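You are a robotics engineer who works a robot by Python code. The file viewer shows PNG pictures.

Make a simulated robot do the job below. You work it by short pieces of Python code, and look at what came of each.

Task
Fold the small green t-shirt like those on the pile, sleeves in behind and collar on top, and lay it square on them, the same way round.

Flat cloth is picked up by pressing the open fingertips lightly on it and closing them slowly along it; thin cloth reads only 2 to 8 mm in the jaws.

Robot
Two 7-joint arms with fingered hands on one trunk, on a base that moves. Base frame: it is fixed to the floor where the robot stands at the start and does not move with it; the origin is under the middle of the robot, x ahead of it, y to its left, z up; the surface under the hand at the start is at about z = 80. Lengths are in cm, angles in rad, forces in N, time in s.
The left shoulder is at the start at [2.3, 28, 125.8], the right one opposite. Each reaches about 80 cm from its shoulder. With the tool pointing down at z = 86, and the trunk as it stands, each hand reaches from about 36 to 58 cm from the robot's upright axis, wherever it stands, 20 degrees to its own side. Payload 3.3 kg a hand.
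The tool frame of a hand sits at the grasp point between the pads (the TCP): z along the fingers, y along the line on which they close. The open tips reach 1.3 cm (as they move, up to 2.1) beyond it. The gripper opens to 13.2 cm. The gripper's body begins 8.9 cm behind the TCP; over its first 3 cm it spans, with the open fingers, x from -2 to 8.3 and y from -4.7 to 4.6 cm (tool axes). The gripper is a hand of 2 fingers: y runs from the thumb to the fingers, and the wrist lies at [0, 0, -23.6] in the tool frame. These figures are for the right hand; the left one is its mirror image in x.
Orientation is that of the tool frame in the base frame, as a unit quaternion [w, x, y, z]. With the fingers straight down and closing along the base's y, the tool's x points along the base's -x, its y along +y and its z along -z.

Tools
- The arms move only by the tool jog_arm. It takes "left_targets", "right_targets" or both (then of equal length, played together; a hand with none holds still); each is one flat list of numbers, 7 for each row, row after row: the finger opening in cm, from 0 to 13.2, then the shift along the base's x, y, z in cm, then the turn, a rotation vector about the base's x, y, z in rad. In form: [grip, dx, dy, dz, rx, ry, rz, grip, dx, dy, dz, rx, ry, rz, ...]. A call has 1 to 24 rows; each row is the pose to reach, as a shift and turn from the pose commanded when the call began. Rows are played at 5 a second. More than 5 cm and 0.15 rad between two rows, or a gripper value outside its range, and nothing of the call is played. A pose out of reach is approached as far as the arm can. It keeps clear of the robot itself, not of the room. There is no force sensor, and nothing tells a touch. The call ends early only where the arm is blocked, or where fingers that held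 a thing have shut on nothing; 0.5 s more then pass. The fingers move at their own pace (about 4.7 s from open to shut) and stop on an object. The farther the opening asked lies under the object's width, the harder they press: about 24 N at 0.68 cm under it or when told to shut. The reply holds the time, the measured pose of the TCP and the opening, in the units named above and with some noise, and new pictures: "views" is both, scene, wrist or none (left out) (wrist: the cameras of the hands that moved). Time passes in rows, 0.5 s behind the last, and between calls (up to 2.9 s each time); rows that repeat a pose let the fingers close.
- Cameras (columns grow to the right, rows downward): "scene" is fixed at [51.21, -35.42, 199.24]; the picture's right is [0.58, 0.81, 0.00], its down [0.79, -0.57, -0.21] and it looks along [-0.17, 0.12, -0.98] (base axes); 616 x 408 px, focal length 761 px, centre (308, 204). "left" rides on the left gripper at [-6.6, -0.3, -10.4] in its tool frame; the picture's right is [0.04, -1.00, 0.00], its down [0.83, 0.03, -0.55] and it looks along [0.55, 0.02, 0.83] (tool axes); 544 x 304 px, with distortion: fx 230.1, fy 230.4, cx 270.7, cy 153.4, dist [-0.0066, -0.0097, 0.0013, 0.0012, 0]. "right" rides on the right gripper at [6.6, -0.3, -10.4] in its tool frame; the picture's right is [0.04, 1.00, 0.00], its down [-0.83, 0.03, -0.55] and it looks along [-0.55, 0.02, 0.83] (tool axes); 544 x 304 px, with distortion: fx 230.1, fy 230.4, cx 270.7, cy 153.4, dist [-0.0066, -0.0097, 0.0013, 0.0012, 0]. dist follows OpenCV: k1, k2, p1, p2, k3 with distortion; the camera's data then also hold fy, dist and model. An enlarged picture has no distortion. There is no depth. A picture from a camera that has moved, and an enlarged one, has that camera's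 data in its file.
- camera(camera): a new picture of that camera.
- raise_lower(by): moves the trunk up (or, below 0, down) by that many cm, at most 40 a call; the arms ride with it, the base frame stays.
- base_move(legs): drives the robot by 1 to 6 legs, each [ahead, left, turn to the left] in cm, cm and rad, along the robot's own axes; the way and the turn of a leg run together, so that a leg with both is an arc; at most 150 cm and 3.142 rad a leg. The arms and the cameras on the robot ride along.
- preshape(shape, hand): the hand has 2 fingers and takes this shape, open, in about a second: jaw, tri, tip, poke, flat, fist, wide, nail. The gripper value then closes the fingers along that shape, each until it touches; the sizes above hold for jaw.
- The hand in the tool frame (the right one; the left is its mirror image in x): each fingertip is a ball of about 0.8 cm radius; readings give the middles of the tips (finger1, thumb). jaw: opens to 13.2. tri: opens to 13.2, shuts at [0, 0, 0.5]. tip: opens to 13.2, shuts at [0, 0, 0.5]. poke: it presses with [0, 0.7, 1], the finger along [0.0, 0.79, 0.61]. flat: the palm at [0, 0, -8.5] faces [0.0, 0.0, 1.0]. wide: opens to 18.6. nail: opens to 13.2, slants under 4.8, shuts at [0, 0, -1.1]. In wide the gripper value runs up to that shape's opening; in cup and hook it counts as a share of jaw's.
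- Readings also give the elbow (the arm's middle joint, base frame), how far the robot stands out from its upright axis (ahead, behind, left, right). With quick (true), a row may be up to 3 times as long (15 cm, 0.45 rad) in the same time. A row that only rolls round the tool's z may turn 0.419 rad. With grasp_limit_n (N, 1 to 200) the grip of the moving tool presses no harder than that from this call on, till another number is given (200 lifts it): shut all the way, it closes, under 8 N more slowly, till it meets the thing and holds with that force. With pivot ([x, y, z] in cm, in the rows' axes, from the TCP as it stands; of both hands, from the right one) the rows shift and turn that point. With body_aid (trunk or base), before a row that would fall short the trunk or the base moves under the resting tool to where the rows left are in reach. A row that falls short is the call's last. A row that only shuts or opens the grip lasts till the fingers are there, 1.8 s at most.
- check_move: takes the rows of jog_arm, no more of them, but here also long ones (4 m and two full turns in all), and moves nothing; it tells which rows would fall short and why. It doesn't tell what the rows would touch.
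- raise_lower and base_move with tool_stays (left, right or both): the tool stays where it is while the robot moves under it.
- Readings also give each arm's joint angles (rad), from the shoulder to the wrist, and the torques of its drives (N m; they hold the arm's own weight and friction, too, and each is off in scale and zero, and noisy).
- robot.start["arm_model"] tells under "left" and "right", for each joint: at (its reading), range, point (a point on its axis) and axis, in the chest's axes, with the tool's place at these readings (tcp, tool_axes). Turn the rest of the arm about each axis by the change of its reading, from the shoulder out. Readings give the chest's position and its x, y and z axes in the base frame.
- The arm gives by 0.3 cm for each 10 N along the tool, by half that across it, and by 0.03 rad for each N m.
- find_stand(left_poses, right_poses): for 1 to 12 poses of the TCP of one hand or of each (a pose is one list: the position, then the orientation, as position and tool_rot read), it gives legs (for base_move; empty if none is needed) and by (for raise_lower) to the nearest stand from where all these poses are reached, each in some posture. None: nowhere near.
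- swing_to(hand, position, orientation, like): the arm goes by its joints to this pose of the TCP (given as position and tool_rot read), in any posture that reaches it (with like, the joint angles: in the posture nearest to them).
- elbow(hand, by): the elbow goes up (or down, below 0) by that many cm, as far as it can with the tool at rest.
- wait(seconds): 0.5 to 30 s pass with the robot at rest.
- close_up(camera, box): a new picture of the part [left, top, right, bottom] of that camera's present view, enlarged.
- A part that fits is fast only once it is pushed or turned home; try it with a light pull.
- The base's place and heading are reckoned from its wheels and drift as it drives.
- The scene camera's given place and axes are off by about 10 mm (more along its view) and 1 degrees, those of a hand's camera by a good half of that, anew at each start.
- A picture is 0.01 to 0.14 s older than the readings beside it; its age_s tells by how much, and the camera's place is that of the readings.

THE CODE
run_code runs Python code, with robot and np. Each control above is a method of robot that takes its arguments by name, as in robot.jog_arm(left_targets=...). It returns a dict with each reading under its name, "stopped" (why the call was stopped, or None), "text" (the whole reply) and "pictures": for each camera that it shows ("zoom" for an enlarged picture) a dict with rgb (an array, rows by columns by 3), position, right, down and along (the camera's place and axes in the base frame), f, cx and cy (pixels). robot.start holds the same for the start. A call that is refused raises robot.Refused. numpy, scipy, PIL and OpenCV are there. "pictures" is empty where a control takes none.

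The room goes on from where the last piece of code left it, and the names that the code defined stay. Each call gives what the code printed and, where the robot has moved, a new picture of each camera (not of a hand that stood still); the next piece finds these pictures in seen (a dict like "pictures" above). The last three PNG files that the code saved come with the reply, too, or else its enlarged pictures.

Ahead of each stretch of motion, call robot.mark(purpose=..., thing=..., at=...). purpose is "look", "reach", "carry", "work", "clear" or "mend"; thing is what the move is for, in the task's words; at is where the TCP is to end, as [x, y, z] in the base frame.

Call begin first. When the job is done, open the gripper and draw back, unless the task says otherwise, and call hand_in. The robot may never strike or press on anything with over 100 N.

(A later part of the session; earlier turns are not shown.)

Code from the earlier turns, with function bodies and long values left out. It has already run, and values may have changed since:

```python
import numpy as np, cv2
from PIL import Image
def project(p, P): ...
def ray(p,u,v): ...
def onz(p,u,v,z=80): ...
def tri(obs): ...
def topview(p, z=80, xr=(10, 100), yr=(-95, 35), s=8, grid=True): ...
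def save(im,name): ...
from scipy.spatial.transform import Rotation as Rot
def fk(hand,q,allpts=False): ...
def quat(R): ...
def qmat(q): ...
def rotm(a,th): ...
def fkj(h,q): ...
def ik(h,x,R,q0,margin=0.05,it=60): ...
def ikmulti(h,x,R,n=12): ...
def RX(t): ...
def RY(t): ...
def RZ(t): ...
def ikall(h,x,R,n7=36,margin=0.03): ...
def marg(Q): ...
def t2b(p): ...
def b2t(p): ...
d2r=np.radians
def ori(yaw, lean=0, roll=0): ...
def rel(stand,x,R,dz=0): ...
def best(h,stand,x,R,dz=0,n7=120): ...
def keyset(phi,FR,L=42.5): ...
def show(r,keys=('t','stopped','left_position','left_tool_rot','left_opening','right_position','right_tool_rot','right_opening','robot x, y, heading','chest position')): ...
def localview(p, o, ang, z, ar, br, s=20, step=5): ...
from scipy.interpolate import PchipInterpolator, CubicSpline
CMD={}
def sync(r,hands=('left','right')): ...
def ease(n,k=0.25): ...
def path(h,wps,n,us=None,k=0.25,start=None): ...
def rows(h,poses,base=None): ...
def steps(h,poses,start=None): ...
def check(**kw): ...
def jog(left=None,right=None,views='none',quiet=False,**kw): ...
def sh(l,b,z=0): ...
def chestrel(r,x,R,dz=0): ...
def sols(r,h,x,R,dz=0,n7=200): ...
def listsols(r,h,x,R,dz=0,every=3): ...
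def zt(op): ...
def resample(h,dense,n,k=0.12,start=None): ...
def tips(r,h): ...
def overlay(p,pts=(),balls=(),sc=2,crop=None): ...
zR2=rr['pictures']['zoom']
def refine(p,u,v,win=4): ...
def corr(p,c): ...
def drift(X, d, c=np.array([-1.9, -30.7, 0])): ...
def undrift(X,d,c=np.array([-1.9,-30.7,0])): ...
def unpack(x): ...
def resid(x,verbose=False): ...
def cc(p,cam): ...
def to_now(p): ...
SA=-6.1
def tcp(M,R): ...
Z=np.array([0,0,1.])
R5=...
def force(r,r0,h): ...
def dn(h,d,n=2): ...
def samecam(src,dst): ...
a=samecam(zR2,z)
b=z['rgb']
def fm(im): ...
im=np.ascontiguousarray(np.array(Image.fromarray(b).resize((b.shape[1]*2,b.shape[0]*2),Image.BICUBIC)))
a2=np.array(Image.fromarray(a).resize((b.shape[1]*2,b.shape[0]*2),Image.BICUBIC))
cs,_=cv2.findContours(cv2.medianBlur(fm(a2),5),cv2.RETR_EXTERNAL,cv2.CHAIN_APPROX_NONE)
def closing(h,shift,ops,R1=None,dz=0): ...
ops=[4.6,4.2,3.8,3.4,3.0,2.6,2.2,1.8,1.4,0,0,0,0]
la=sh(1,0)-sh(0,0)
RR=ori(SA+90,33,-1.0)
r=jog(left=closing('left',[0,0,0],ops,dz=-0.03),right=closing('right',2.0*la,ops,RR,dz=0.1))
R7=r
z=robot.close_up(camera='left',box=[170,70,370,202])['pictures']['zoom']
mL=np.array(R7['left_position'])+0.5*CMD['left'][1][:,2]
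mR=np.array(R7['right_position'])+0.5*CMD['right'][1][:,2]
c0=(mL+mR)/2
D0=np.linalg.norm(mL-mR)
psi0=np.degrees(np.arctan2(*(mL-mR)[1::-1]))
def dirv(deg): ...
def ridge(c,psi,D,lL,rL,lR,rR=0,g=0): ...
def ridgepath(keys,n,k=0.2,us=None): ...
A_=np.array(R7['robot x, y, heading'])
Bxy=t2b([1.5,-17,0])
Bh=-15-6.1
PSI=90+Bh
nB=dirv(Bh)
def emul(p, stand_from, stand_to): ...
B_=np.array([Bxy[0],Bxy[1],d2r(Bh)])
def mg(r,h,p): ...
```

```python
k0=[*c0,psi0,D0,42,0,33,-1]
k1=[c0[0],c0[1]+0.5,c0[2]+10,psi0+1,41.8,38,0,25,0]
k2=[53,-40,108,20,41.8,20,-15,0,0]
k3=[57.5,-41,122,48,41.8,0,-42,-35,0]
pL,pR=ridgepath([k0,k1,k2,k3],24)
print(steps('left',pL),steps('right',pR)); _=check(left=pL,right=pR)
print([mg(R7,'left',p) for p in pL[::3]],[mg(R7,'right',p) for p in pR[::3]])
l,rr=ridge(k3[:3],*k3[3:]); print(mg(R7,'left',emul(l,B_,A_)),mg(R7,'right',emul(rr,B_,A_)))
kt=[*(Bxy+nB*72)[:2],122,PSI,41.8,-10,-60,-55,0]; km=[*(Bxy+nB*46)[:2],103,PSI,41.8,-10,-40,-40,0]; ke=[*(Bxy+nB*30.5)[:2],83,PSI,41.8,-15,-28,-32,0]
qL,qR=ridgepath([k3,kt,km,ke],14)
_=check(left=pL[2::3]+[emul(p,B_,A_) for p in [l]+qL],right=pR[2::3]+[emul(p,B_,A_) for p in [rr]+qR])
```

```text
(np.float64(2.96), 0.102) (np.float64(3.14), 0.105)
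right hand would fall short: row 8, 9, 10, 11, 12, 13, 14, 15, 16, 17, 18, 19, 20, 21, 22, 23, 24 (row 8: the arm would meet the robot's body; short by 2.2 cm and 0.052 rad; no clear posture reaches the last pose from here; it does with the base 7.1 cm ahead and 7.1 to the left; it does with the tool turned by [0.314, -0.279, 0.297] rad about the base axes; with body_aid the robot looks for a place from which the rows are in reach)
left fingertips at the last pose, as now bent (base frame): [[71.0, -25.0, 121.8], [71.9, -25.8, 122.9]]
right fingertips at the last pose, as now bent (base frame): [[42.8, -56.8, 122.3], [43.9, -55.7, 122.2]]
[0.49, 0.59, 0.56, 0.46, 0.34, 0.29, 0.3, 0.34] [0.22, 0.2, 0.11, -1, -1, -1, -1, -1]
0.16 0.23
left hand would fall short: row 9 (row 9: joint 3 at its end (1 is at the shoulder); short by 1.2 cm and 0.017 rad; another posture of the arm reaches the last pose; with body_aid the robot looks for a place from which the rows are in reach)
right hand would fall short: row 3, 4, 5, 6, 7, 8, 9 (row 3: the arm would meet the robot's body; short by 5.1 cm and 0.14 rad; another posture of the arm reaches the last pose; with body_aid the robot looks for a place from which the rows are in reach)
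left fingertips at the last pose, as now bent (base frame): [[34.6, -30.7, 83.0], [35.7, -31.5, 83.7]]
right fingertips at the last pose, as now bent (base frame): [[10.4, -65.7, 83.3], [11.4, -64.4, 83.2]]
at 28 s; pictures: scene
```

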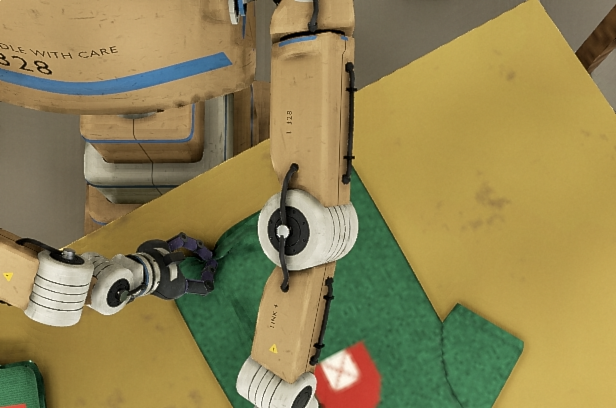

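```python
k1=[c0[0],c0[1]-1.5,c0[2]+10,psi0+5,41.8,38,0,33,-12]
for k2,k3 in [([52,-45,108,25,41.8,22,-12,15,-30],[55,-46,122,52,41.8,0,-42,-20,-35]),
              ([52,-46,108,25,41.8,22,-12,20,-35],[55,-48,122,52,41.8,-5,-45,-10,-40])]:
    pL,pR=ridgepath([k0,k1,k2,k3],24)
    print(steps('left',pL),steps('right',pR))
    print([mg(R7,'left',p) for p in pL[::3]+pL[-1:]],[mg(R7,'right',p) for p in pR[::3]+pR[-1:]])
    l,rr=ridge(k3[:3],*k3[3:]); print(mg(R7,'left',emul(l,B_,A_)),mg(R7,'right',emul(rr,B_,A_)))
    kt=[*(Bxy+nB*72)[:2],122,PSI,41.8,-15,-60,-55,-15]; km=[*(Bxy+nB*46)[:2],103,PSI,41.8,-15,-40,-40,-15]; ke=[*(Bxy+nB*30.5)[:2],83,PSI,41.8,-15,-28,-32,-12]
    qL,qR=ridgepath([k3,kt,km,ke],14)
    _=check(left=pL[2::3]+[emul(p,B_,A_) for p in [l]+qL],right=pR[2::3]+[emul(p,B_,A_) for p in [rr]+qR])
```

```text
(np.float64(2.59), 0.093) (np.float64(3.02), 0.079)
[0.48, 0.56, 0.55, 0.45, 0.34, 0.33, 0.36, 0.33, 0.36] [0.23, 0.34, 0.5, 0.61, 0.66, 0.62, 0.56, 0.51, 0.5]
0.27 0.45
left hand would fall short: row 6, 7, 8, 9, 16, 17, 18, 19, 20, 21, 22, 23 (row 6: joint 5, 6 at its end (1 is at the shoulder); short by 0.7 cm and 0.035 rad; another posture of the arm reaches the last pose; with body_aid the robot looks for a place from which the rows are in reach)
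left fingertips at the last pose, as now bent (base frame): [[34.6, -30.7, 83.0], [35.7, -31.5, 83.7]]
right fingertips at the last pose, as now bent (base frame): [[10.4, -65.7, 83.1], [11.4, -64.5, 83.4]]
(np.float64(2.66), 0.099) (np.float64(3.18), 0.088)
[0.49, 0.56, 0.55, 0.45, 0.33, 0.25, 0.34, 0.41, 0.4] [0.23, 0.34, 0.52, 0.68, 0.73, 0.68, 0.57, 0.47, 0.45]
0.23 0.33
left hand would fall short: row 7, 8, 9, 17, 18, 19, 20, 21, 22, 23 (row 7: joint 5, 6 at its end (1 is at the shoulder); short by 4.6 cm and 0.262 rad; another posture of the arm reaches the last pose; with body_aid the robot looks for a place from which the rows are in reach)
left fingertips at the last pose, as now bent (base frame): [[34.6, -30.7, 83.0], [35.7, -31.5, 83.7]]
right fingertips at the last pose, as now bent (base frame): [[10.4, -65.7, 83.1], [11.4, -64.5, 83.4]]
at 32 s; pictures: scene
```

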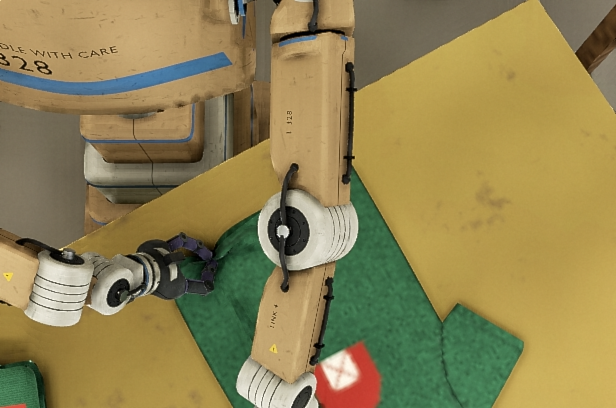

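```python
def dp_path(r,h,poses,q0=None,w=0.6):
    q0=np.array(r[h+'_joint angles']) if q0 is None else q0
    prevQ=q0[None]; cost=np.zeros(1); back=[]; Qs=[]
    for p in poses:
        Q=sols(r,h,p[0],p[1],n7=200)
        if len(Q)==0: print('no solution at',len(Qs)); break
        m=np.minimum(marg(Q),Q[:,3]-0.25)
        Cc=cost[:,None]+((prevQ[:,None]-Q[None])**2).sum(-1)+w*np.maximum(0,0.35-m)[None]**2*10
        b=Cc.argmin(0); cost=Cc.min(0); back.append(b); Qs.append(Q); prevQ=Q
    i=cost.argmin(); out=[]
    for Q,b in zip(Qs[::-1],back[::-1]): out.append(Q[i]); i=b[i]
    return np.array(out[::-1])
k2=[52,-45,108,25,41.8,22,-35,15,-30]; k3=[55,-46,122,52,41.8,-5,-65,-25,-35]
k1=[c0[0],c0[1]-1.5,c0[2]+10,psi0+5,41.8,38,-6,33,-12]
pL,pR=ridgepath([k0,k1,k2,k3],24); print(steps('left',pL),steps('right',pR))
l,rr=ridge(k3[:3],*k3[3:])
for lLe,rLm in ((-15,-50),(-35,-45)):
    kt=[*(Bxy+nB*72)[:2],122,PSI,41.8,-15,-68,-55,-15]; km=[*(Bxy+nB*46)[:2],103,PSI,41.8,lLe,rLm,-40,-15]; ke=[*(Bxy+nB*30.5)[:2],83,PSI,41.8,lLe,-28,-32,-12]
    qL,qR=ridgepath([k3,kt,km,ke],14)
    seq=pL[2::3]+[emul(p,B_,A_) for p in [l]+qL]
    print(dp_path(R7,'left',seq).round(2))
    _=check(left=seq,right=pR[2::3]+[emul(p,B_,A_) for p in [rr]+qR])
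```

```text
(np.float64(2.49), 0.094) (np.float64(2.82), 0.088)
no solution at 18
[[ 1.43  0.13 -2.15  0.6  -0.76 -0.27 -1.99]
 [ 1.62  0.24 -2.1   0.81 -0.9  -0.24 -1.87]
 [ 1.79  0.36 -2.05  0.95 -0.99 -0.15 -1.72]
 [ 1.91  0.54 -1.94  1.12 -1.05 -0.13 -1.54]
 [ 2.01  0.76 -1.84  1.34 -1.07 -0.15 -1.36]
 [ 2.11  0.98 -1.79  1.56 -1.02 -0.15 -1.21]
 [ 2.14  1.19 -1.69  1.75 -0.95 -0.18 -1.15]
 [ 2.11  1.26 -1.62  1.81 -0.92 -0.2  -1.15]
 [ 1.96  0.45 -1.65  1.27 -0.72 -0.22 -1.09]
 [ 1.96  0.45 -1.68  1.25 -0.69 -0.2  -1.09]
 [ 1.94  0.46 -1.68  1.19 -0.66 -0.2  -1.12]
 [ 1.93  0.48 -1.69  1.15 -0.61 -0.19 -1.12]
 [ 1.92  0.52 -1.68  1.17 -0.61 -0.21 -1.12]
 [ 1.92  0.6  -1.68  1.29 -0.63 -0.25 -1.09]
 [ 1.92  0.73 -1.67  1.59 -0.7  -0.36 -0.97]
 [ 1.89  0.85 -1.66  1.92 -0.82 -0.49 -0.79]
 [ 1.81  0.93 -1.62  2.2  -0.97 -0.6  -0.58]
 [ 1.79  0.95 -1.71  2.39 -1.03 -0.69 -0.4 ]]
every row is in reach
left fingertips at the last pose, as now bent (base frame): [[34.6, -30.7, 83.0], [35.7, -31.5, 83.7]]
right fingertips at the last pose, as now bent (base frame): [[10.4, -65.7, 83.1], [11.4, -64.5, 83.4]]
[[ 1.43  0.13 -2.15  0.6  -0.76 -0.27 -1.99]
 [ 1.62  0.24 -2.1   0.81 -0.9  -0.24 -1.87]
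 [ 1.79  0.36 -2.05  0.95 -0.99 -0.15 -1.72]
 [ 1.91  0.54 -1.94  1.12 -1.05 -0.13 -1.54]
 [ 2.01  0.76 -1.84  1.34 -1.07 -0.15 -1.36]
 [ 2.11  0.98 -1.79  1.56 -1.02 -0.15 -1.21]
 [ 2.14  1.19 -1.69  1.75 -0.95 -0.18 -1.15]
 [ 2.11  1.26 -1.62  1.81 -0.92 -0.2  -1.15]
 [ 1.94  0.45 -1.6   1.27 -0.75 -0.23 -1.12]
 [ 1.91  0.45 -1.57  1.24 -0.75 -0.25 -1.15]
 [ 1.89  0.46 -1.56  1.19 -0.72 -0.26 -1.18]
 [ 1.87  0.47 -1.57  1.15 -0.69 -0.28 -1.18]
 [ 1.87  0.52 -1.58  1.16 -0.66 -0.26 -1.18]
 [ 1.84  0.62 -1.53  1.25 -0.66 -0.2  -1.21]
 [ 1.79  0.79 -1.5   1.49 -0.69 -0.16 -1.15]
 [ 1.72  0.97 -1.48  1.77 -0.7  -0.13 -1.06]
 [ 1.57  1.12 -1.42  2.01 -0.7  -0.12 -1.  ]
 [ 1.5   1.23 -1.5   2.18 -0.63 -0.16 -0.97]
 [ 1.38  1.3  -1.54  2.29 -0.57 -0.22 -1.  ]
 [ 1.48  1.32 -1.92  2.33 -0.37 -0.27 -1.09]
 [ 1.24  1.32 -1.88  2.3  -0.26 -0.3  -1.21]
 [ 1.28  1.28 -2.09  2.27 -0.12 -0.31 -1.27]
 [ 1.08  1.29 -1.9   2.25 -0.16 -0.31 -1.3 ]]
every row is in reach
left fingertips at the last pose, as now bent (base frame): [[34.6, -30.6, 82.9], [35.8, -31.4, 83.7]]
right fingertips at the last pose, as now bent (base frame): [[10.4, -65.7, 83.1], [11.4, -64.5, 83.4]]
at 37 s; pictures: scene
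```

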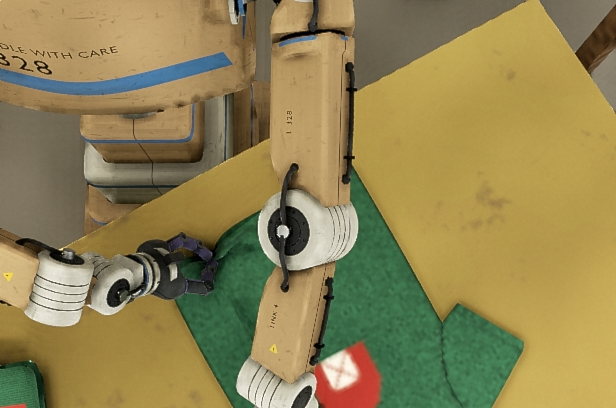

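```python
robot.mark(purpose='work',thing='green t-shirt, lift by its right fold line',at=ridge(k1[:3],*k1[3:])[0][0].round(1).tolist())
pL,pR=ridgepath([k0,k1],8,k=0.3)
r=jog(left=pL,right=pR); R8=r
z=robot.close_up(camera='scene',box=[100,170,300,370])['pictures']['zoom']
```

```text
left pos [70.44, -41.65, 91.27] err [0.03 0.01 0.01] [ 0.001 -0.005  0.004] open 0.84 tips [[-0.05, 0.72, 0.32], [0.03, -1.06, 0.39]] 
   q [1.614, 0.271, -2.004, 0.841, -0.939, -0.302, -1.901] tau [17.54, 0.08, 3.21, -1.78, 0.45, -0.45, 0.02]
right pos [28.73, -40.95, 91.22] err [-0.1   0.1  -0.06] [0.004 0.001 0.002] open 0.61 tips [[0.01, 0.71, 0.24], [-0.03, -1.05, 0.41]] 
   q [1.347, 0.049, -1.445, 1.534, -1.108, 0.002, -0.813] tau [11.35, 0.04, 5.05, 1.91, 1.13, 0.2, 0.13]
at 41 s; pictures: scene, right, left, 064_zoom.png
```

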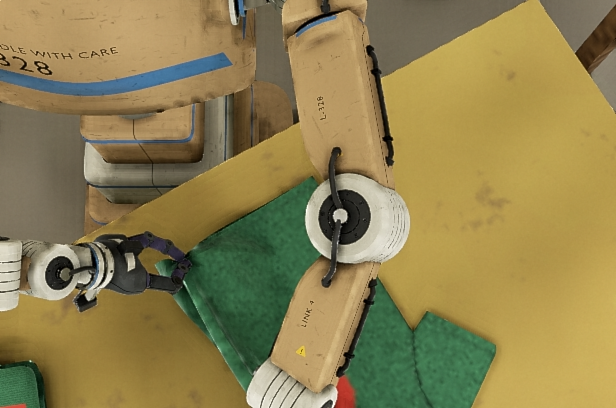

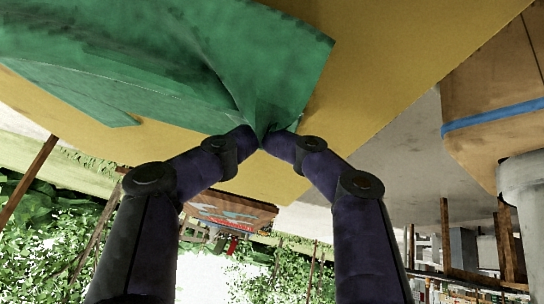

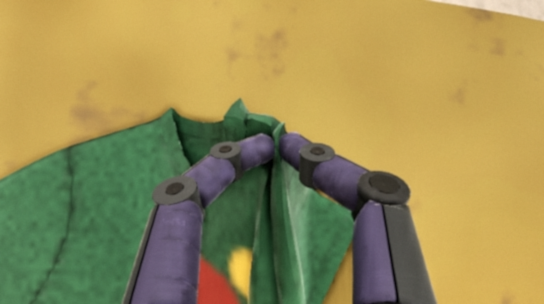

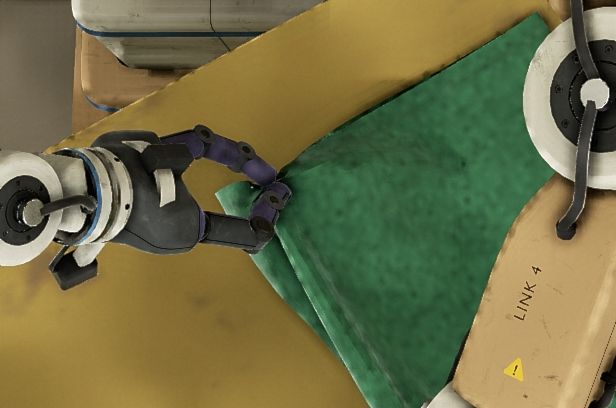

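```python
pL,pR=ridgepath([k1,k2,k3],24,k=0.25)
print(steps('left',pL),steps('right',pR)); c=check(left=pL,right=pR)
if 'would fall short' not in c['text']:
    robot.mark(purpose='work',thing='green t-shirt, lift so the right sleeve falls behind',at=pL[-1][0].round(1).tolist())
    r=jog(left=pL,right=pR); R9=r; show(r,('chest position',))
```

```text
(np.float64(1.91), 0.073) (np.float64(2.36), 0.075)
every row is in reach
left fingertips at the last pose, as now bent (base frame): [[67.5, -29.2, 121.5], [68.0, -29.7, 123.0]]
right fingertips at the last pose, as now bent (base frame): [[41.6, -62.9, 121.7], [42.5, -61.8, 122.6]]
left pos [67.48, -29.21, 122.23] err [-0.06  0.01  0.02] [0.003 0.003 0.009] open 0.84 tips [[-0.02, 0.64, 0.28], [0.03, -1.06, 0.39]] 
   q [1.936, 1.255, -1.384, 1.817, -1.004, -0.236, -1.159] tau [9.57, -3.23, 5.75, -0.96, 1.33, -0.36, -0.01]
right pos [41.69, -62.45, 122.34] err [-0.12  0.09 -0.03] [ 0.004  0.003 -0.004] open 0.65 tips [[0.01, 0.71, 0.24], [-0.03, -1.05, 0.41]] 
   q [2.157, 0.154, -1.58, 1.138, -1.127, 0.3, -1.74] tau [12.76, 3.16, 3.74, -3.67, 1.45, -0.34, 0.13]
chest position [-1.71, -31.34, 121.9]
at 47 s; pictures: scene, right, left
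```

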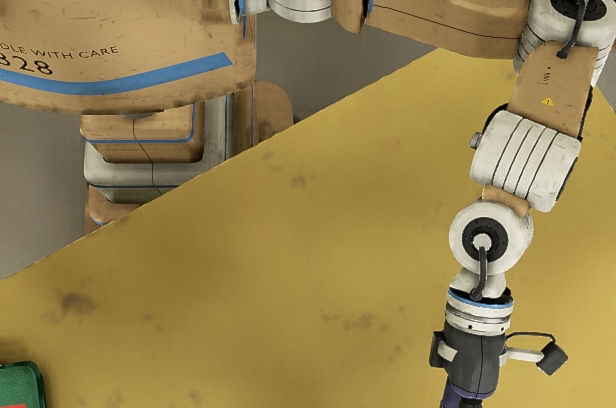

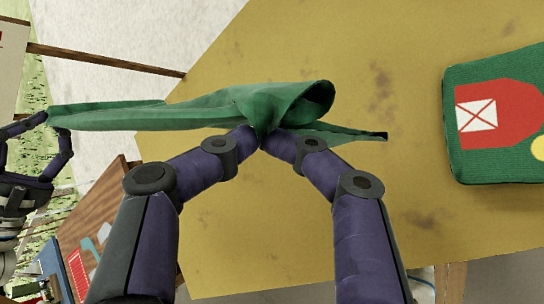

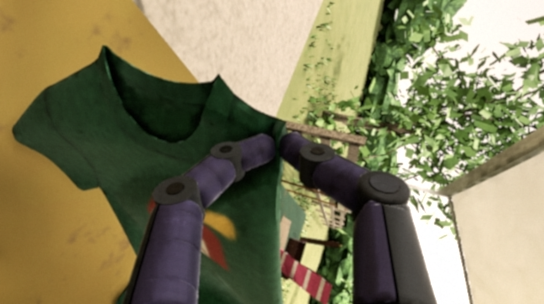

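```python
P9=dict(seen)
z=robot.close_up(camera='right',box=[220,65,400,167])['pictures']['zoom']
zpile=robot.close_up(camera='right',box=[400,30,544,200])['pictures']['zoom']
z=robot.close_up(camera='left',box=[0,30,330,250])['pictures']['zoom']
```

```text
at 52 s; pictures: 069_zoom.png, 070_zoom.png, 071_zoom.png
```

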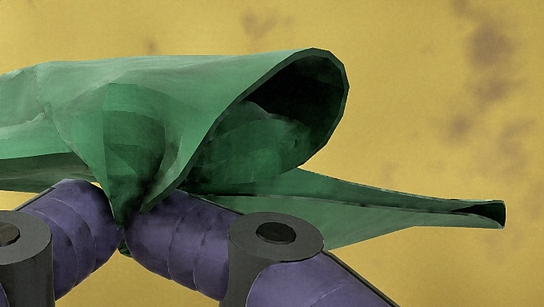

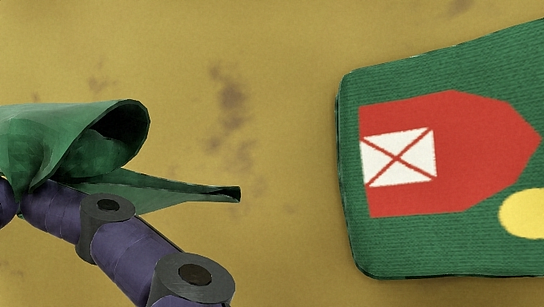

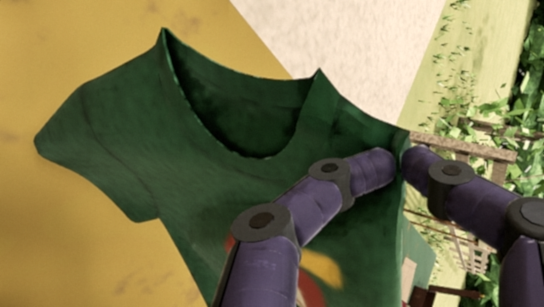

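```python
def leg_to(cur,tgt):
    D=RZ(-cur[2])@np.array([tgt[0]-cur[0],tgt[1]-cur[1],0]); th=tgt[2]-cur[2]
    v=RZ(-th/2)@D/(np.sinc(th/2/np.pi)); return [round(float(v[0]),2),round(float(v[1]),2),round(float(th),4)]
A_=np.array(R9['robot x, y, heading'])
mid=[A_+(B_-A_)*u for u in (.25,.5,.75,1)]
c=check(left=[emul(CMD['left'],m,A_) for m in mid],right=[emul(CMD['right'],m,A_) for m in mid])
leg=leg_to(A_,B_); print(leg)
if 'would fall short' not in c['text']:
    robot.mark(purpose='work',thing='green t-shirt, stand square to lay it face down',at=CMD['left'][0].round(1).tolist())
    r=robot.base_move(legs=[leg],tool_stays='both'); print(r['text']); R10=r
```

```text
every row is in reach
left fingertips at the last pose, as now bent (base frame): [[61.2, -58.9, 121.6], [61.6, -59.5, 123.0]]
right fingertips at the last pose, as now bent (base frame): [[27.9, -85.3, 121.7], [29.0, -84.5, 122.6]]
[-5.22, 12.7, 0.2437]
t: 59.3
left_position: [67.36, -29.72, 122.25]
left_tool_rot: [0.201, -0.347, 0.768, -0.498]
left_opening: 0.84
left_shape: jaw
left_fingertips: [[-0.02, 0.64, 0.28], [0.05, -1.04, 0.42]]
left_joint angles: [1.883, 0.449, -1.494, 1.269, -0.801, -0.284, -1.171]
left_joint torques: [16.57, 0.34, 5.88, -0.84, 1.37, -0.26, -0.04]
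left_elbow: [39.7, 7.6, 129.9]
right_position: [41.4, -62.81, 122.3]
right_tool_rot: [-0.208, 0.859, -0.369, 0.289]
right_opening: 0.65
right_shape: jaw
right_fingertips: [[0.01, 0.71, 0.24], [-0.03, -1.05, 0.41]]
right_joint angles: [2.204, 0.714, -1.641, 1.304, -1.264, 0.319, -1.953]
right_joint torques: [11.37, -2.77, 4.06, -2.74, 1.58, -0.18, 0.11]
right_elbow: [3.1, -67.3, 135.4]
trunk travel left (down, up): [-49.9, 26.2]
robot x, y, heading: [-0.88, -17.05, -0.373]
stands out: [70.0, 30.0, 45.0, 52.0]
chest position: [-0.26, -17.7, 121.92]
chest axes: [[0.9303, -0.3663, -0.0221], [0.3663, 0.9305, 0.0003], [0.0205, -0.0084, 0.9998]]
at 60 s; pictures: scene, right, left
```

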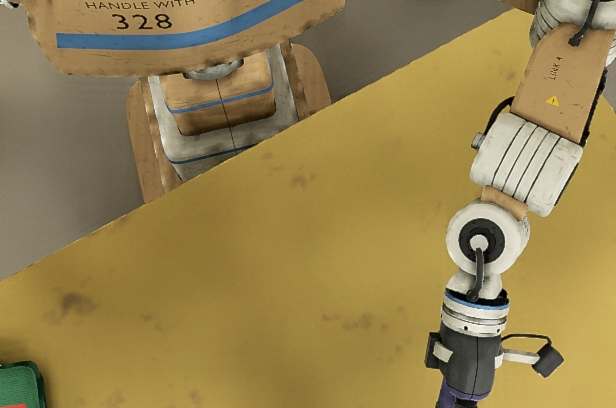

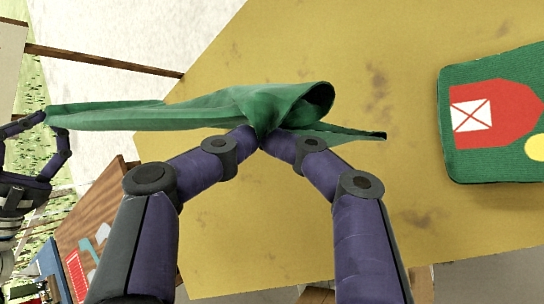

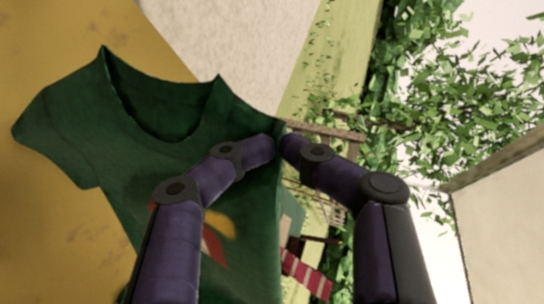

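```python
P10=dict(seen); sync(R10)
def cur_ridge(r):
    mL=np.array(r['left_position'])+0.5*qmat(r['left_tool_rot'])[:,2]; mR=np.array(r['right_position'])+0.5*qmat(r['right_tool_rot'])[:,2]
    return (mL+mR)/2,np.linalg.norm(mL-mR),np.degrees(np.arctan2(*(mL-mR)[1::-1]))
c1,D1,psi1=cur_ridge(R10); print(c1,D1,psi1)
def onplane(p,u,v,o,n):
    d=ray(p,u,v); t=((o-p['position'])@n)/(d@n); return p['position']+t*d
nn=dirv(psi1-90); aa=dirv(psi1)
for nm,cam,uv in [('sleeve tip','left',(11,132)),('sleeve low','left',(82,189)),('neck L','left',(103,45)),('neck R','left',(218,74))]:
    X=onplane(cc(P10[cam],cam),*uv,c1,nn); print(nm,X.round(1),'along',round((X-c1)@aa,1),'down',round(c1[2]-X[2],1))
X=onz(cc(P10['right'],'right'),386,136,122-28.3); print('hem corner',X.round(1),round((X-c1)@aa,1),round((X-c1)@nn,1))
X=onz(cc(P10['right'],'right'),330,88,122-8); print('flap corner',X.round(1),round((X-c1)@aa,1),round((X-c1)@nn,1))
```

```text
[ 54.70617733 -46.38558601 121.98273929] 41.75755634964775 51.555575196880426
sleeve tip [ 61.1 -38.3  74.3] along 10.3 down 47.7
sleeve low [ 56.3 -44.3  87.6] along 2.6 down 34.3
neck L [ 70.6 -26.3 110.2] along 25.6 down 11.8
neck R [ 70.1 -27.  119.1] along 24.7 down 2.9
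hem corner [ 39.2 -64.5  93.7] -23.8 -0.9
flap corner [ 44.1 -65.8 114. ] -21.8 3.8
at 60 s; pictures: none, as the robot has not moved
```

```python
B_=np.array(R10['robot x, y, heading']); Bxy=np.array([B_[0],B_[1],0]); Bh=np.degrees(B_[2]); PSI=90+Bh; nB=dirv(Bh)
def K(D,z,lL,rL,lR,rR,off=0,W=41.8): return [*(Bxy+nB*D+dirv(PSI)*off)[:2],z,PSI,W,lL,rL,lR,rR]
kc=[*c1,psi1,41.8,-5,-65,-25,-35]
kt=K(74,120,-12,-68,-58,-15)
aL,aR=ridgepath([kc,kt],14,k=0.35)
keys=[kt,K(71,118.3,-12,-67,-57,-15),K(67.5,116.7,-12,-65,-55,-15),K(63,114,-13,-62,-52,-15),K(56.5,109,-14,-57,-48,-15),K(49,102.5,-15,-50,-43,-15),K(42,95.5,-17,-43,-38,-15),K(35.5,88.5,-18,-35,-35,-14)]
bL,bR=ridgepath(keys,24,k=0.15)
ke=K(29.5,82.8,-18,-26,-31,-12); eL,eR=ridge(ke[:3],*ke[3:])
print(steps('left',aL),steps('right',aR),steps('left',bL,aL[-1]),steps('right',bR,aR[-1]))
c=check(left=aL[1::2]+bL[1::2]+[eL],right=aR[1::2]+bR[1::2]+[eR])
if 'would fall short' not in c['text']:
    robot.mark(purpose='work',thing='green t-shirt, lay it face down with the right side folded behind',at=eL[0].round(1).tolist())
    r=jog(left=aL,right=aR,quiet=True)
    if not r['stopped']: r=jog(left=bL,right=bR); R11=r
```

```text
(np.float64(1.1), 0.022) (np.float64(2.08), 0.071) (np.float64(2.45), 0.035) (np.float64(2.45), 0.025)
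every row is in reach
left fingertips at the last pose, as now bent (base frame): [[33.7, -7.9, 82.7], [35.0, -8.4, 83.3]]
right fingertips at the last pose, as now bent (base frame): [[18.7, -47.6, 82.8], [19.4, -46.2, 83.1]]
left pos [39.67, -10.09, 88.86] err [ 0.07  0.19 -0.03] [ 0.001  0.001 -0.001] open 0.49 tips [[0.04, 0.71, 0.38], [-0.02, -1.07, 0.32]] 
   q [1.264, 1.089, -1.707, 2.45, -0.723, -0.831, -0.757] tau [7.84, 2.15, 4.16, 1.91, 0.74, -0.16, 0.01]
right pos [24.36, -49.27, 88.9] err [0.1  0.17 0.  ] [-0.001 -0.003  0.001] open 0.49 tips [[-0.04, 0.62, 0.27], [-0.03, -1.05, 0.41]] 
   q [1.627, 0.7, -2.089, 2.477, -1.002, -1.0, -1.511] tau [8.5, 1.56, 3.39, 1.61, 0.46, -0.74, 0.11]
at 74 s; pictures: scene, right, left
```

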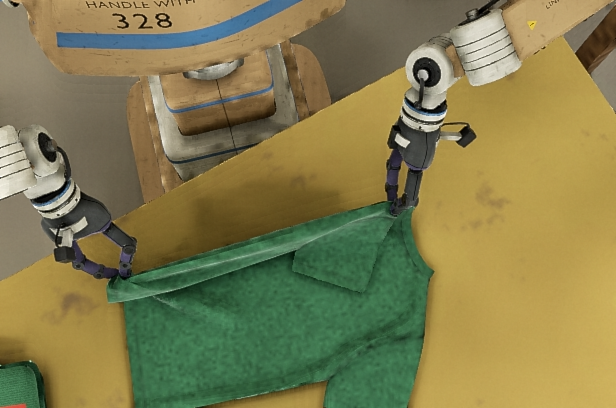

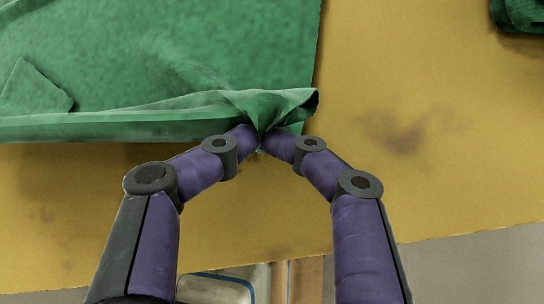

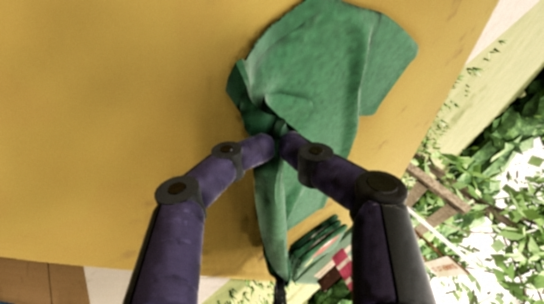

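```python
P11=dict(seen)
z=robot.close_up(camera='scene',box=[90,170,450,408])['pictures']['zoom']
save(np.array(Image.fromarray(z['rgb']).resize((z['rgb'].shape[1]*2,z['rgb'].shape[0]*2),Image.LANCZOS)),'z1.png')
z2=robot.close_up(camera='left',box=[200,0,440,200])['pictures']['zoom']
save(z2['rgb'],'z2.png')
save(localview(cc(P11['scene'],'scene'),Bxy,Bh,80.4,(20,75),(-35,35),s=12),'z3.png')
```

```text
at 74 s; pictures: z1.png, z2.png, z3.png
```

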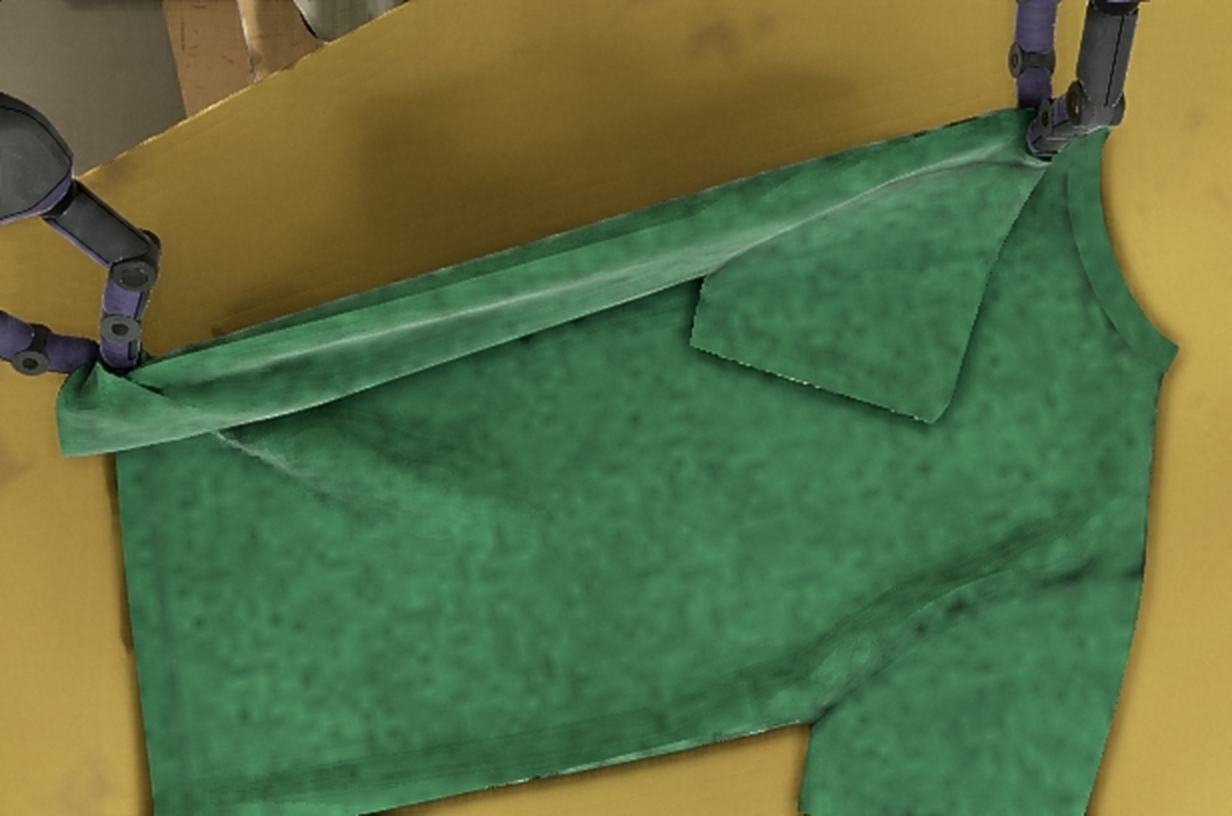

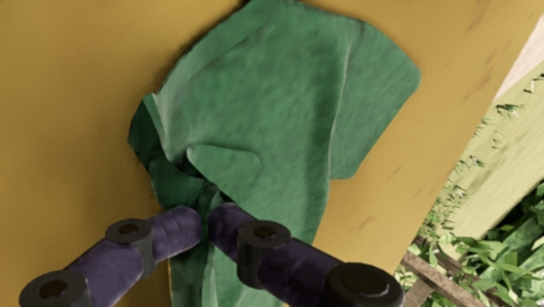

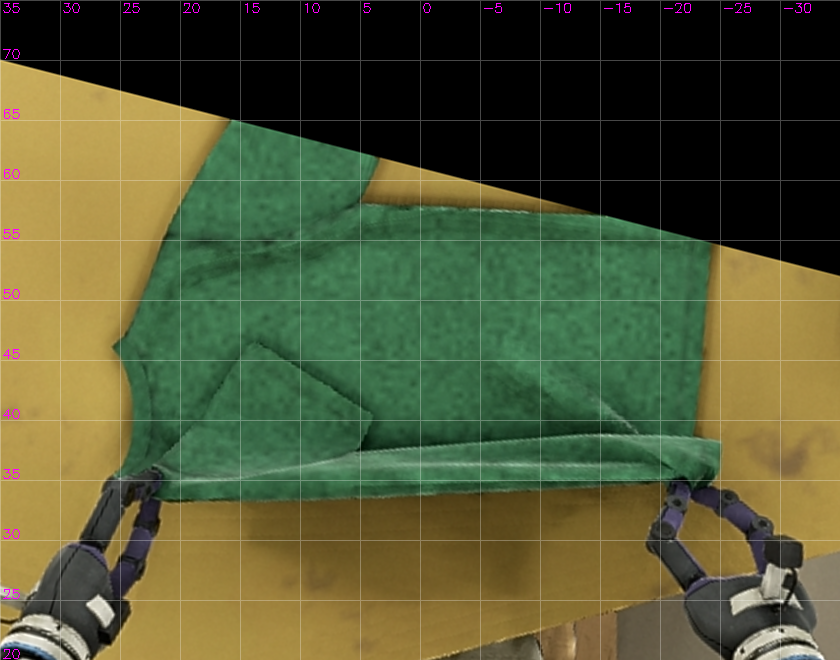

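```python
def K2(DL,DRr,z,lL,rL,lR,rR,off=0,W=41.8):
    dpsi=-np.degrees(np.arctan2(DL-DRr,W)); k=K((DL+DRr)/2,z,lL,rL,lR,rR,off,W); k[3]+=dpsi; return k
kk=[keys[-1],K2(32,31.2,85.2,-16,-31,-33,-13),K2(29.6,28.2,82.2,-12,-25,-31,-10)]
eL,eR=ridgepath(kk,9,k=0.3)
c=check(left=eL,right=eR)
if 'would fall short' not in c['text']:
    r=jog(left=eL,right=eR); R12=r
    z=robot.close_up(camera='scene',box=[90,170,450,408])['pictures']['zoom']
    save(np.array(Image.fromarray(z['rgb']).resize((z['rgb'].shape[1]*2,z['rgb'].shape[0]*2),Image.LANCZOS)),'z1.png')
    save(localview(cc(z,'scene'),Bxy,Bh,80.5,(20,70),(-35,35),s=14),'z3.png')
```

```text
right hand would fall short: row 7, 8, 9 (row 7: joint 3, 4, 5 at its end (1 is at the shoulder); short by 0.9 cm and 0.017 rad; another posture of the arm reaches the last pose; with body_aid the robot looks for a place from which the rows are in reach)
left fingertips at the last pose, as now bent (base frame): [[33.7, -7.9, 82.0], [35.1, -8.5, 82.7]]
right fingertips at the last pose, as now bent (base frame): [[17.5, -47.1, 82.3], [18.2, -45.7, 82.5]]
at 74 s; pictures: scene
```

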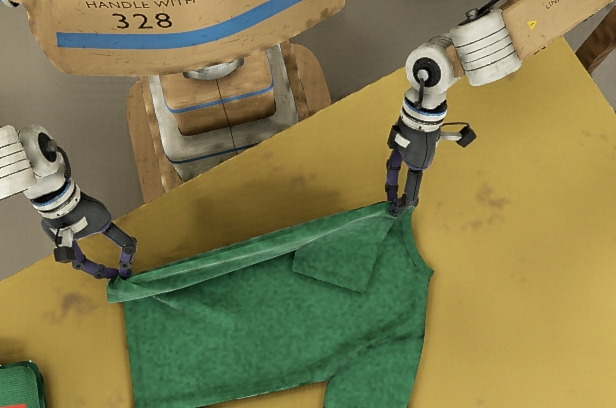

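```python
for lR,rR in ((-31,-20),(-24,-18),(-18,-18),(-12,-15)):
    kk=[keys[-1],K2(32,31.2,85.2,-16,-31,(lR-35)/2,(rR-14)/2),K2(29.6,28.3,82.2,-12,-25,lR,rR)]
    eL,eR=ridgepath(kk,9,k=0.3)
    c=check(left=eL,right=eR)
    if 'would fall short' not in c['text']:
        print(lR,rR)
        r=jog(left=eL,right=eR); R12=r
        z=robot.close_up(camera='scene',box=[90,170,450,408])['pictures']['zoom']
        save(np.array(Image.fromarray(z['rgb']).resize((z['rgb'].shape[1]*2,z['rgb'].shape[0]*2),Image.LANCZOS)),'z1.png')
        save(localview(cc(z,'scene'),Bxy,Bh,80.5,(20,70),(-35,35),s=14),'z3.png')
        break
```

```text
every row is in reach
left fingertips at the last pose, as now bent (base frame): [[33.7, -7.9, 82.0], [35.1, -8.5, 82.7]]
right fingertips at the last pose, as now bent (base frame): [[17.6, -47.2, 82.2], [18.3, -45.8, 82.6]]
-31 -20
left pos [34.2, -8.02, 82.61] err [ 0.05  0.19 -0.03] [ 0.003 -0.002  0.001] open 0.49 tips [[0.04, 0.71, 0.38], [-0.02, -1.07, 0.32]] 
   q [1.22, 0.904, -1.834, 2.426, -0.939, -0.939, -0.454] tau [8.59, 1.46, 3.54, 1.91, 0.22, -0.08, 0.02]
right pos [17.64, -46.74, 82.56] err [ 0.07  0.11 -0.04] [-0.003  0.002 -0.003] open 0.46 tips [[-0.04, 0.62, 0.27], [-0.03, -1.05, 0.41]] 
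   q [0.614, 1.1, -1.604, 2.461, 0.033, -1.082, -2.948] tau [3.79, 6.92, 2.61, 5.57, 1.12, 0.32, 0.1]
at 76 s; pictures: scene, right, left, z1.png, z3.png
```

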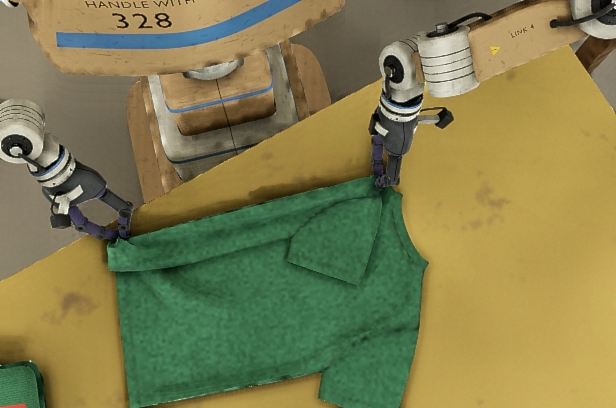

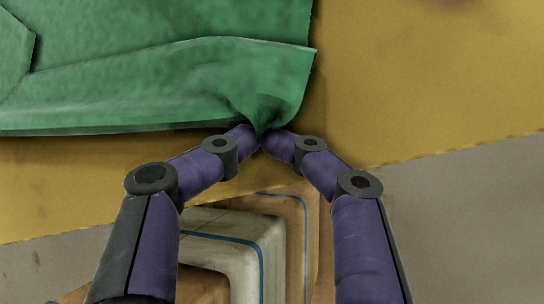

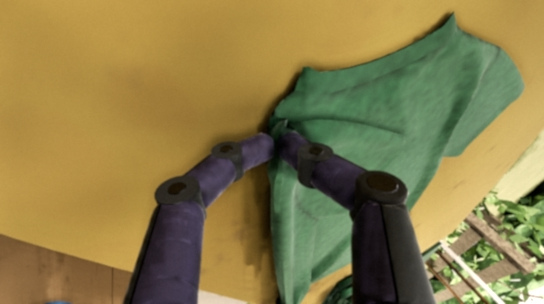

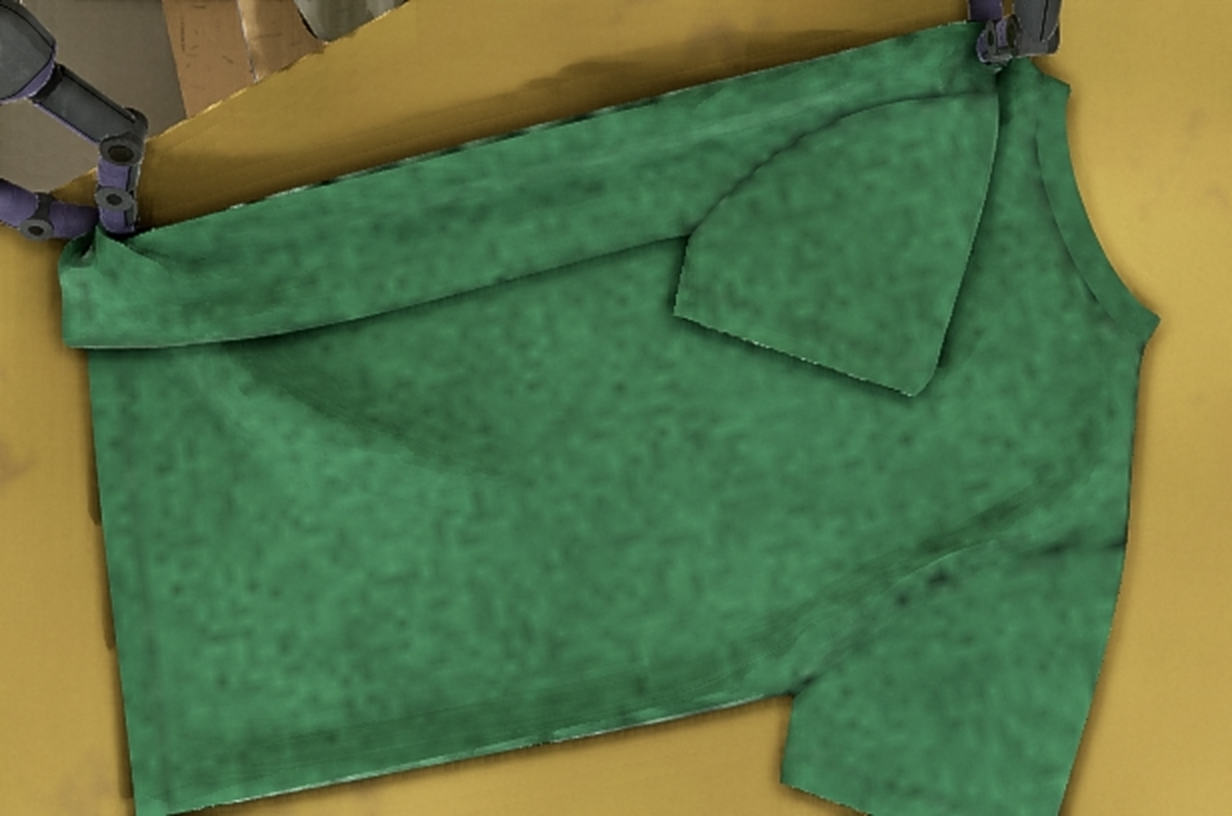

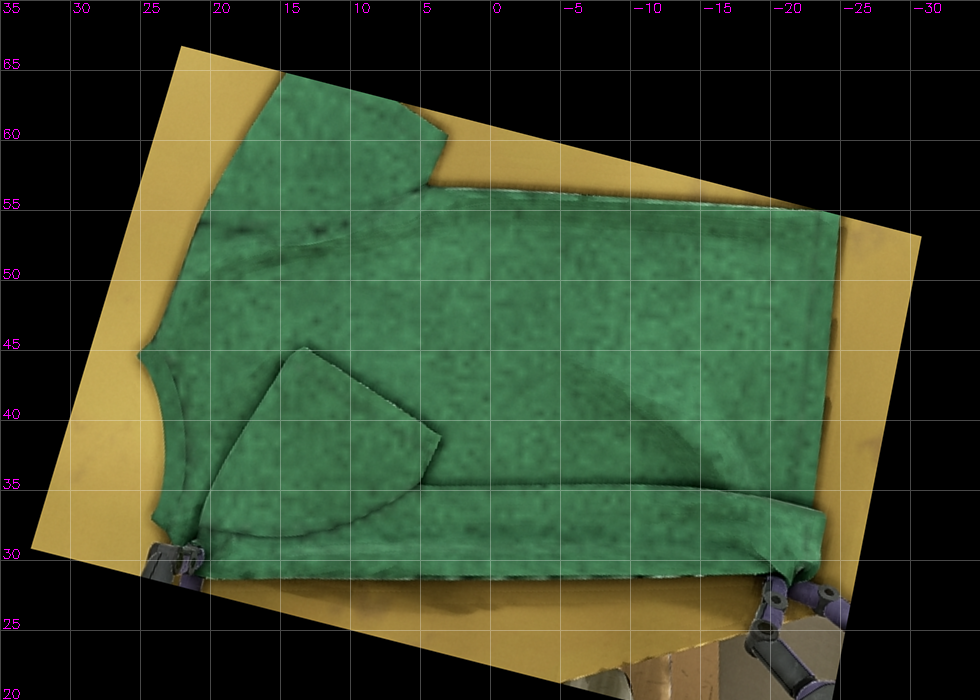

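```python
def release(h,op,lift,nopen=6,nl=5,R1=None,op2=None,during=(0,0,0)):
    p,R,g=CMD[h]; during=np.array(during,float)
    out=[[p+during*(i+1)/nopen,R,max(0.5,g)+(op-max(0.5,g))*(i+1)/nopen] for i in range(nopen)]
    out+=path(h,[[out[-1][0]+np.array(lift),R if R1 is None else R1,op if op2 is None else op2]],nl,start=out[-1],k=0.3)
    return out
aB=dirv(PSI)
rL=release('left',3.2,7*Z+1.0*nB+1.0*aB,op2=4.6,during=0.3*Z)
rR=release('right',3.2,7*Z+1.5*nB-1.5*aB,op2=4.6,R1=ori(PSI+75,-22,-20),during=0.2*Z-0.4*aB)
print(steps('left',rL),steps('right',rR))
c=check(left=rL,right=rR)
if 'would fall short' not in c['text']:
    robot.mark(purpose='clear',thing='green t-shirt, first fold',at=rL[-1][0].round(1).tolist())
    r=jog(left=rL,right=rR); R13=r
    zs=robot.close_up(camera='scene',box=[90,150,480,408])['pictures']['zoom']
    save(localview(cc(zs,'scene'),Bxy,Bh,80.6,(20,70),(-35,35),s=14),'z3.png')
```

```text
(np.float64(2.04), 0.0) (np.float64(2.09), 0.066)
left hand would fall short: row 9, 10, 11 (row 9: joint 4 at its end (1 is at the shoulder); short by 1.7 cm and 0.0 rad; the last pose is in reach with the trunk moved by 5.0 cm; with body_aid the robot looks for a place from which the rows are in reach)
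right hand would fall short: row 8, 9, 10, 11 (row 8: joint 4 at its end (1 is at the shoulder); short by 1.2 cm and 0.035 rad; the last pose is in reach with the trunk moved by 5.0 cm; with body_aid the robot looks for a place from which the rows are in reach)
left fingertips at the last pose, as now bent (base frame): [[35.0, -7.3, 89.3], [36.4, -7.9, 90.0]]
right fingertips at the last pose, as now bent (base frame): [[18.2, -49.4, 89.3], [19.1, -48.2, 89.8]]
at 76 s; pictures: scene
```

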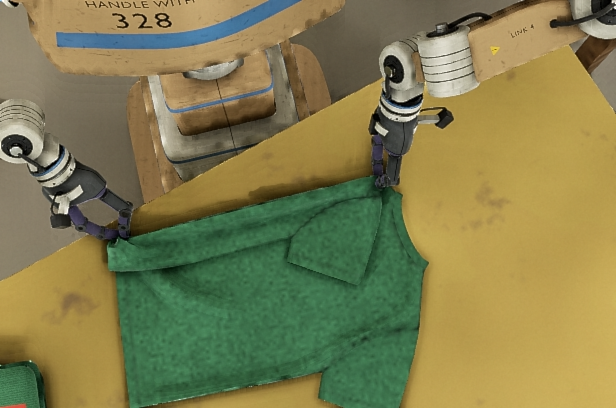

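```python
rL=release('left',3.2,7*Z+2.0*nB+1.0*aB,op2=4.6,R1=ori(PSI-15,-12,-6),during=0.3*Z,nl=6)
rR=release('right',3.2,7*Z+2.5*nB-1.5*aB,op2=4.6,R1=ori(PSI+75,-6,-20),during=0.2*Z-0.4*aB,nl=6)
print(steps('left',rL),steps('right',rR))
c=check(left=rL,right=rR)
if 'would fall short' not in c['text']:
    robot.mark(purpose='clear',thing='green t-shirt, first fold',at=rL[-1][0].round(1).tolist())
    r=jog(left=rL,right=rR); R13=r
    zs=robot.close_up(camera='scene',box=[90,150,480,408])['pictures']['zoom']
    save(localview(cc(zs,'scene'),Bxy,Bh,80.6,(20,70),(-35,35),s=14),'z3.png')
```

```text
(np.float64(1.75), 0.096) (np.float64(1.81), 0.099)
every row is in reach
left fingertips at the last pose, as now bent (base frame): [[35.8, -7.5, 89.4], [37.2, -8.5, 89.6]]
right fingertips at the last pose, as now bent (base frame): [[19.0, -49.7, 89.3], [20.0, -48.5, 89.8]]
left pos [36.4, -7.83, 89.99] err [0.03 0.17 0.05] [-0.001  0.    -0.   ] open 4.33 tips [[0.0, 3.0, 0.58], [-0.01, -3.1, 0.52]] 
   q [1.632, 0.866, -1.726, 2.239, -1.222, -0.052, -0.487] tau [10.3, -0.59, 4.7, 0.61, 0.25, -0.09, 0.08]
right pos [19.3, -49.34, 89.88] err [0.1  0.19 0.08] [ 0.004 -0.005 -0.003] open 4.52 tips [[-0.02, 3.09, 0.48], [-0.04, -3.11, 0.4]] 
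   q [1.588, 1.002, -1.754, 2.41, -1.093, -0.269, -1.534] tau [8.18, 1.14, 3.82, 0.03, 0.73, -0.02, 0.09]
at 80 s; pictures: scene, right, left, z3.png
```

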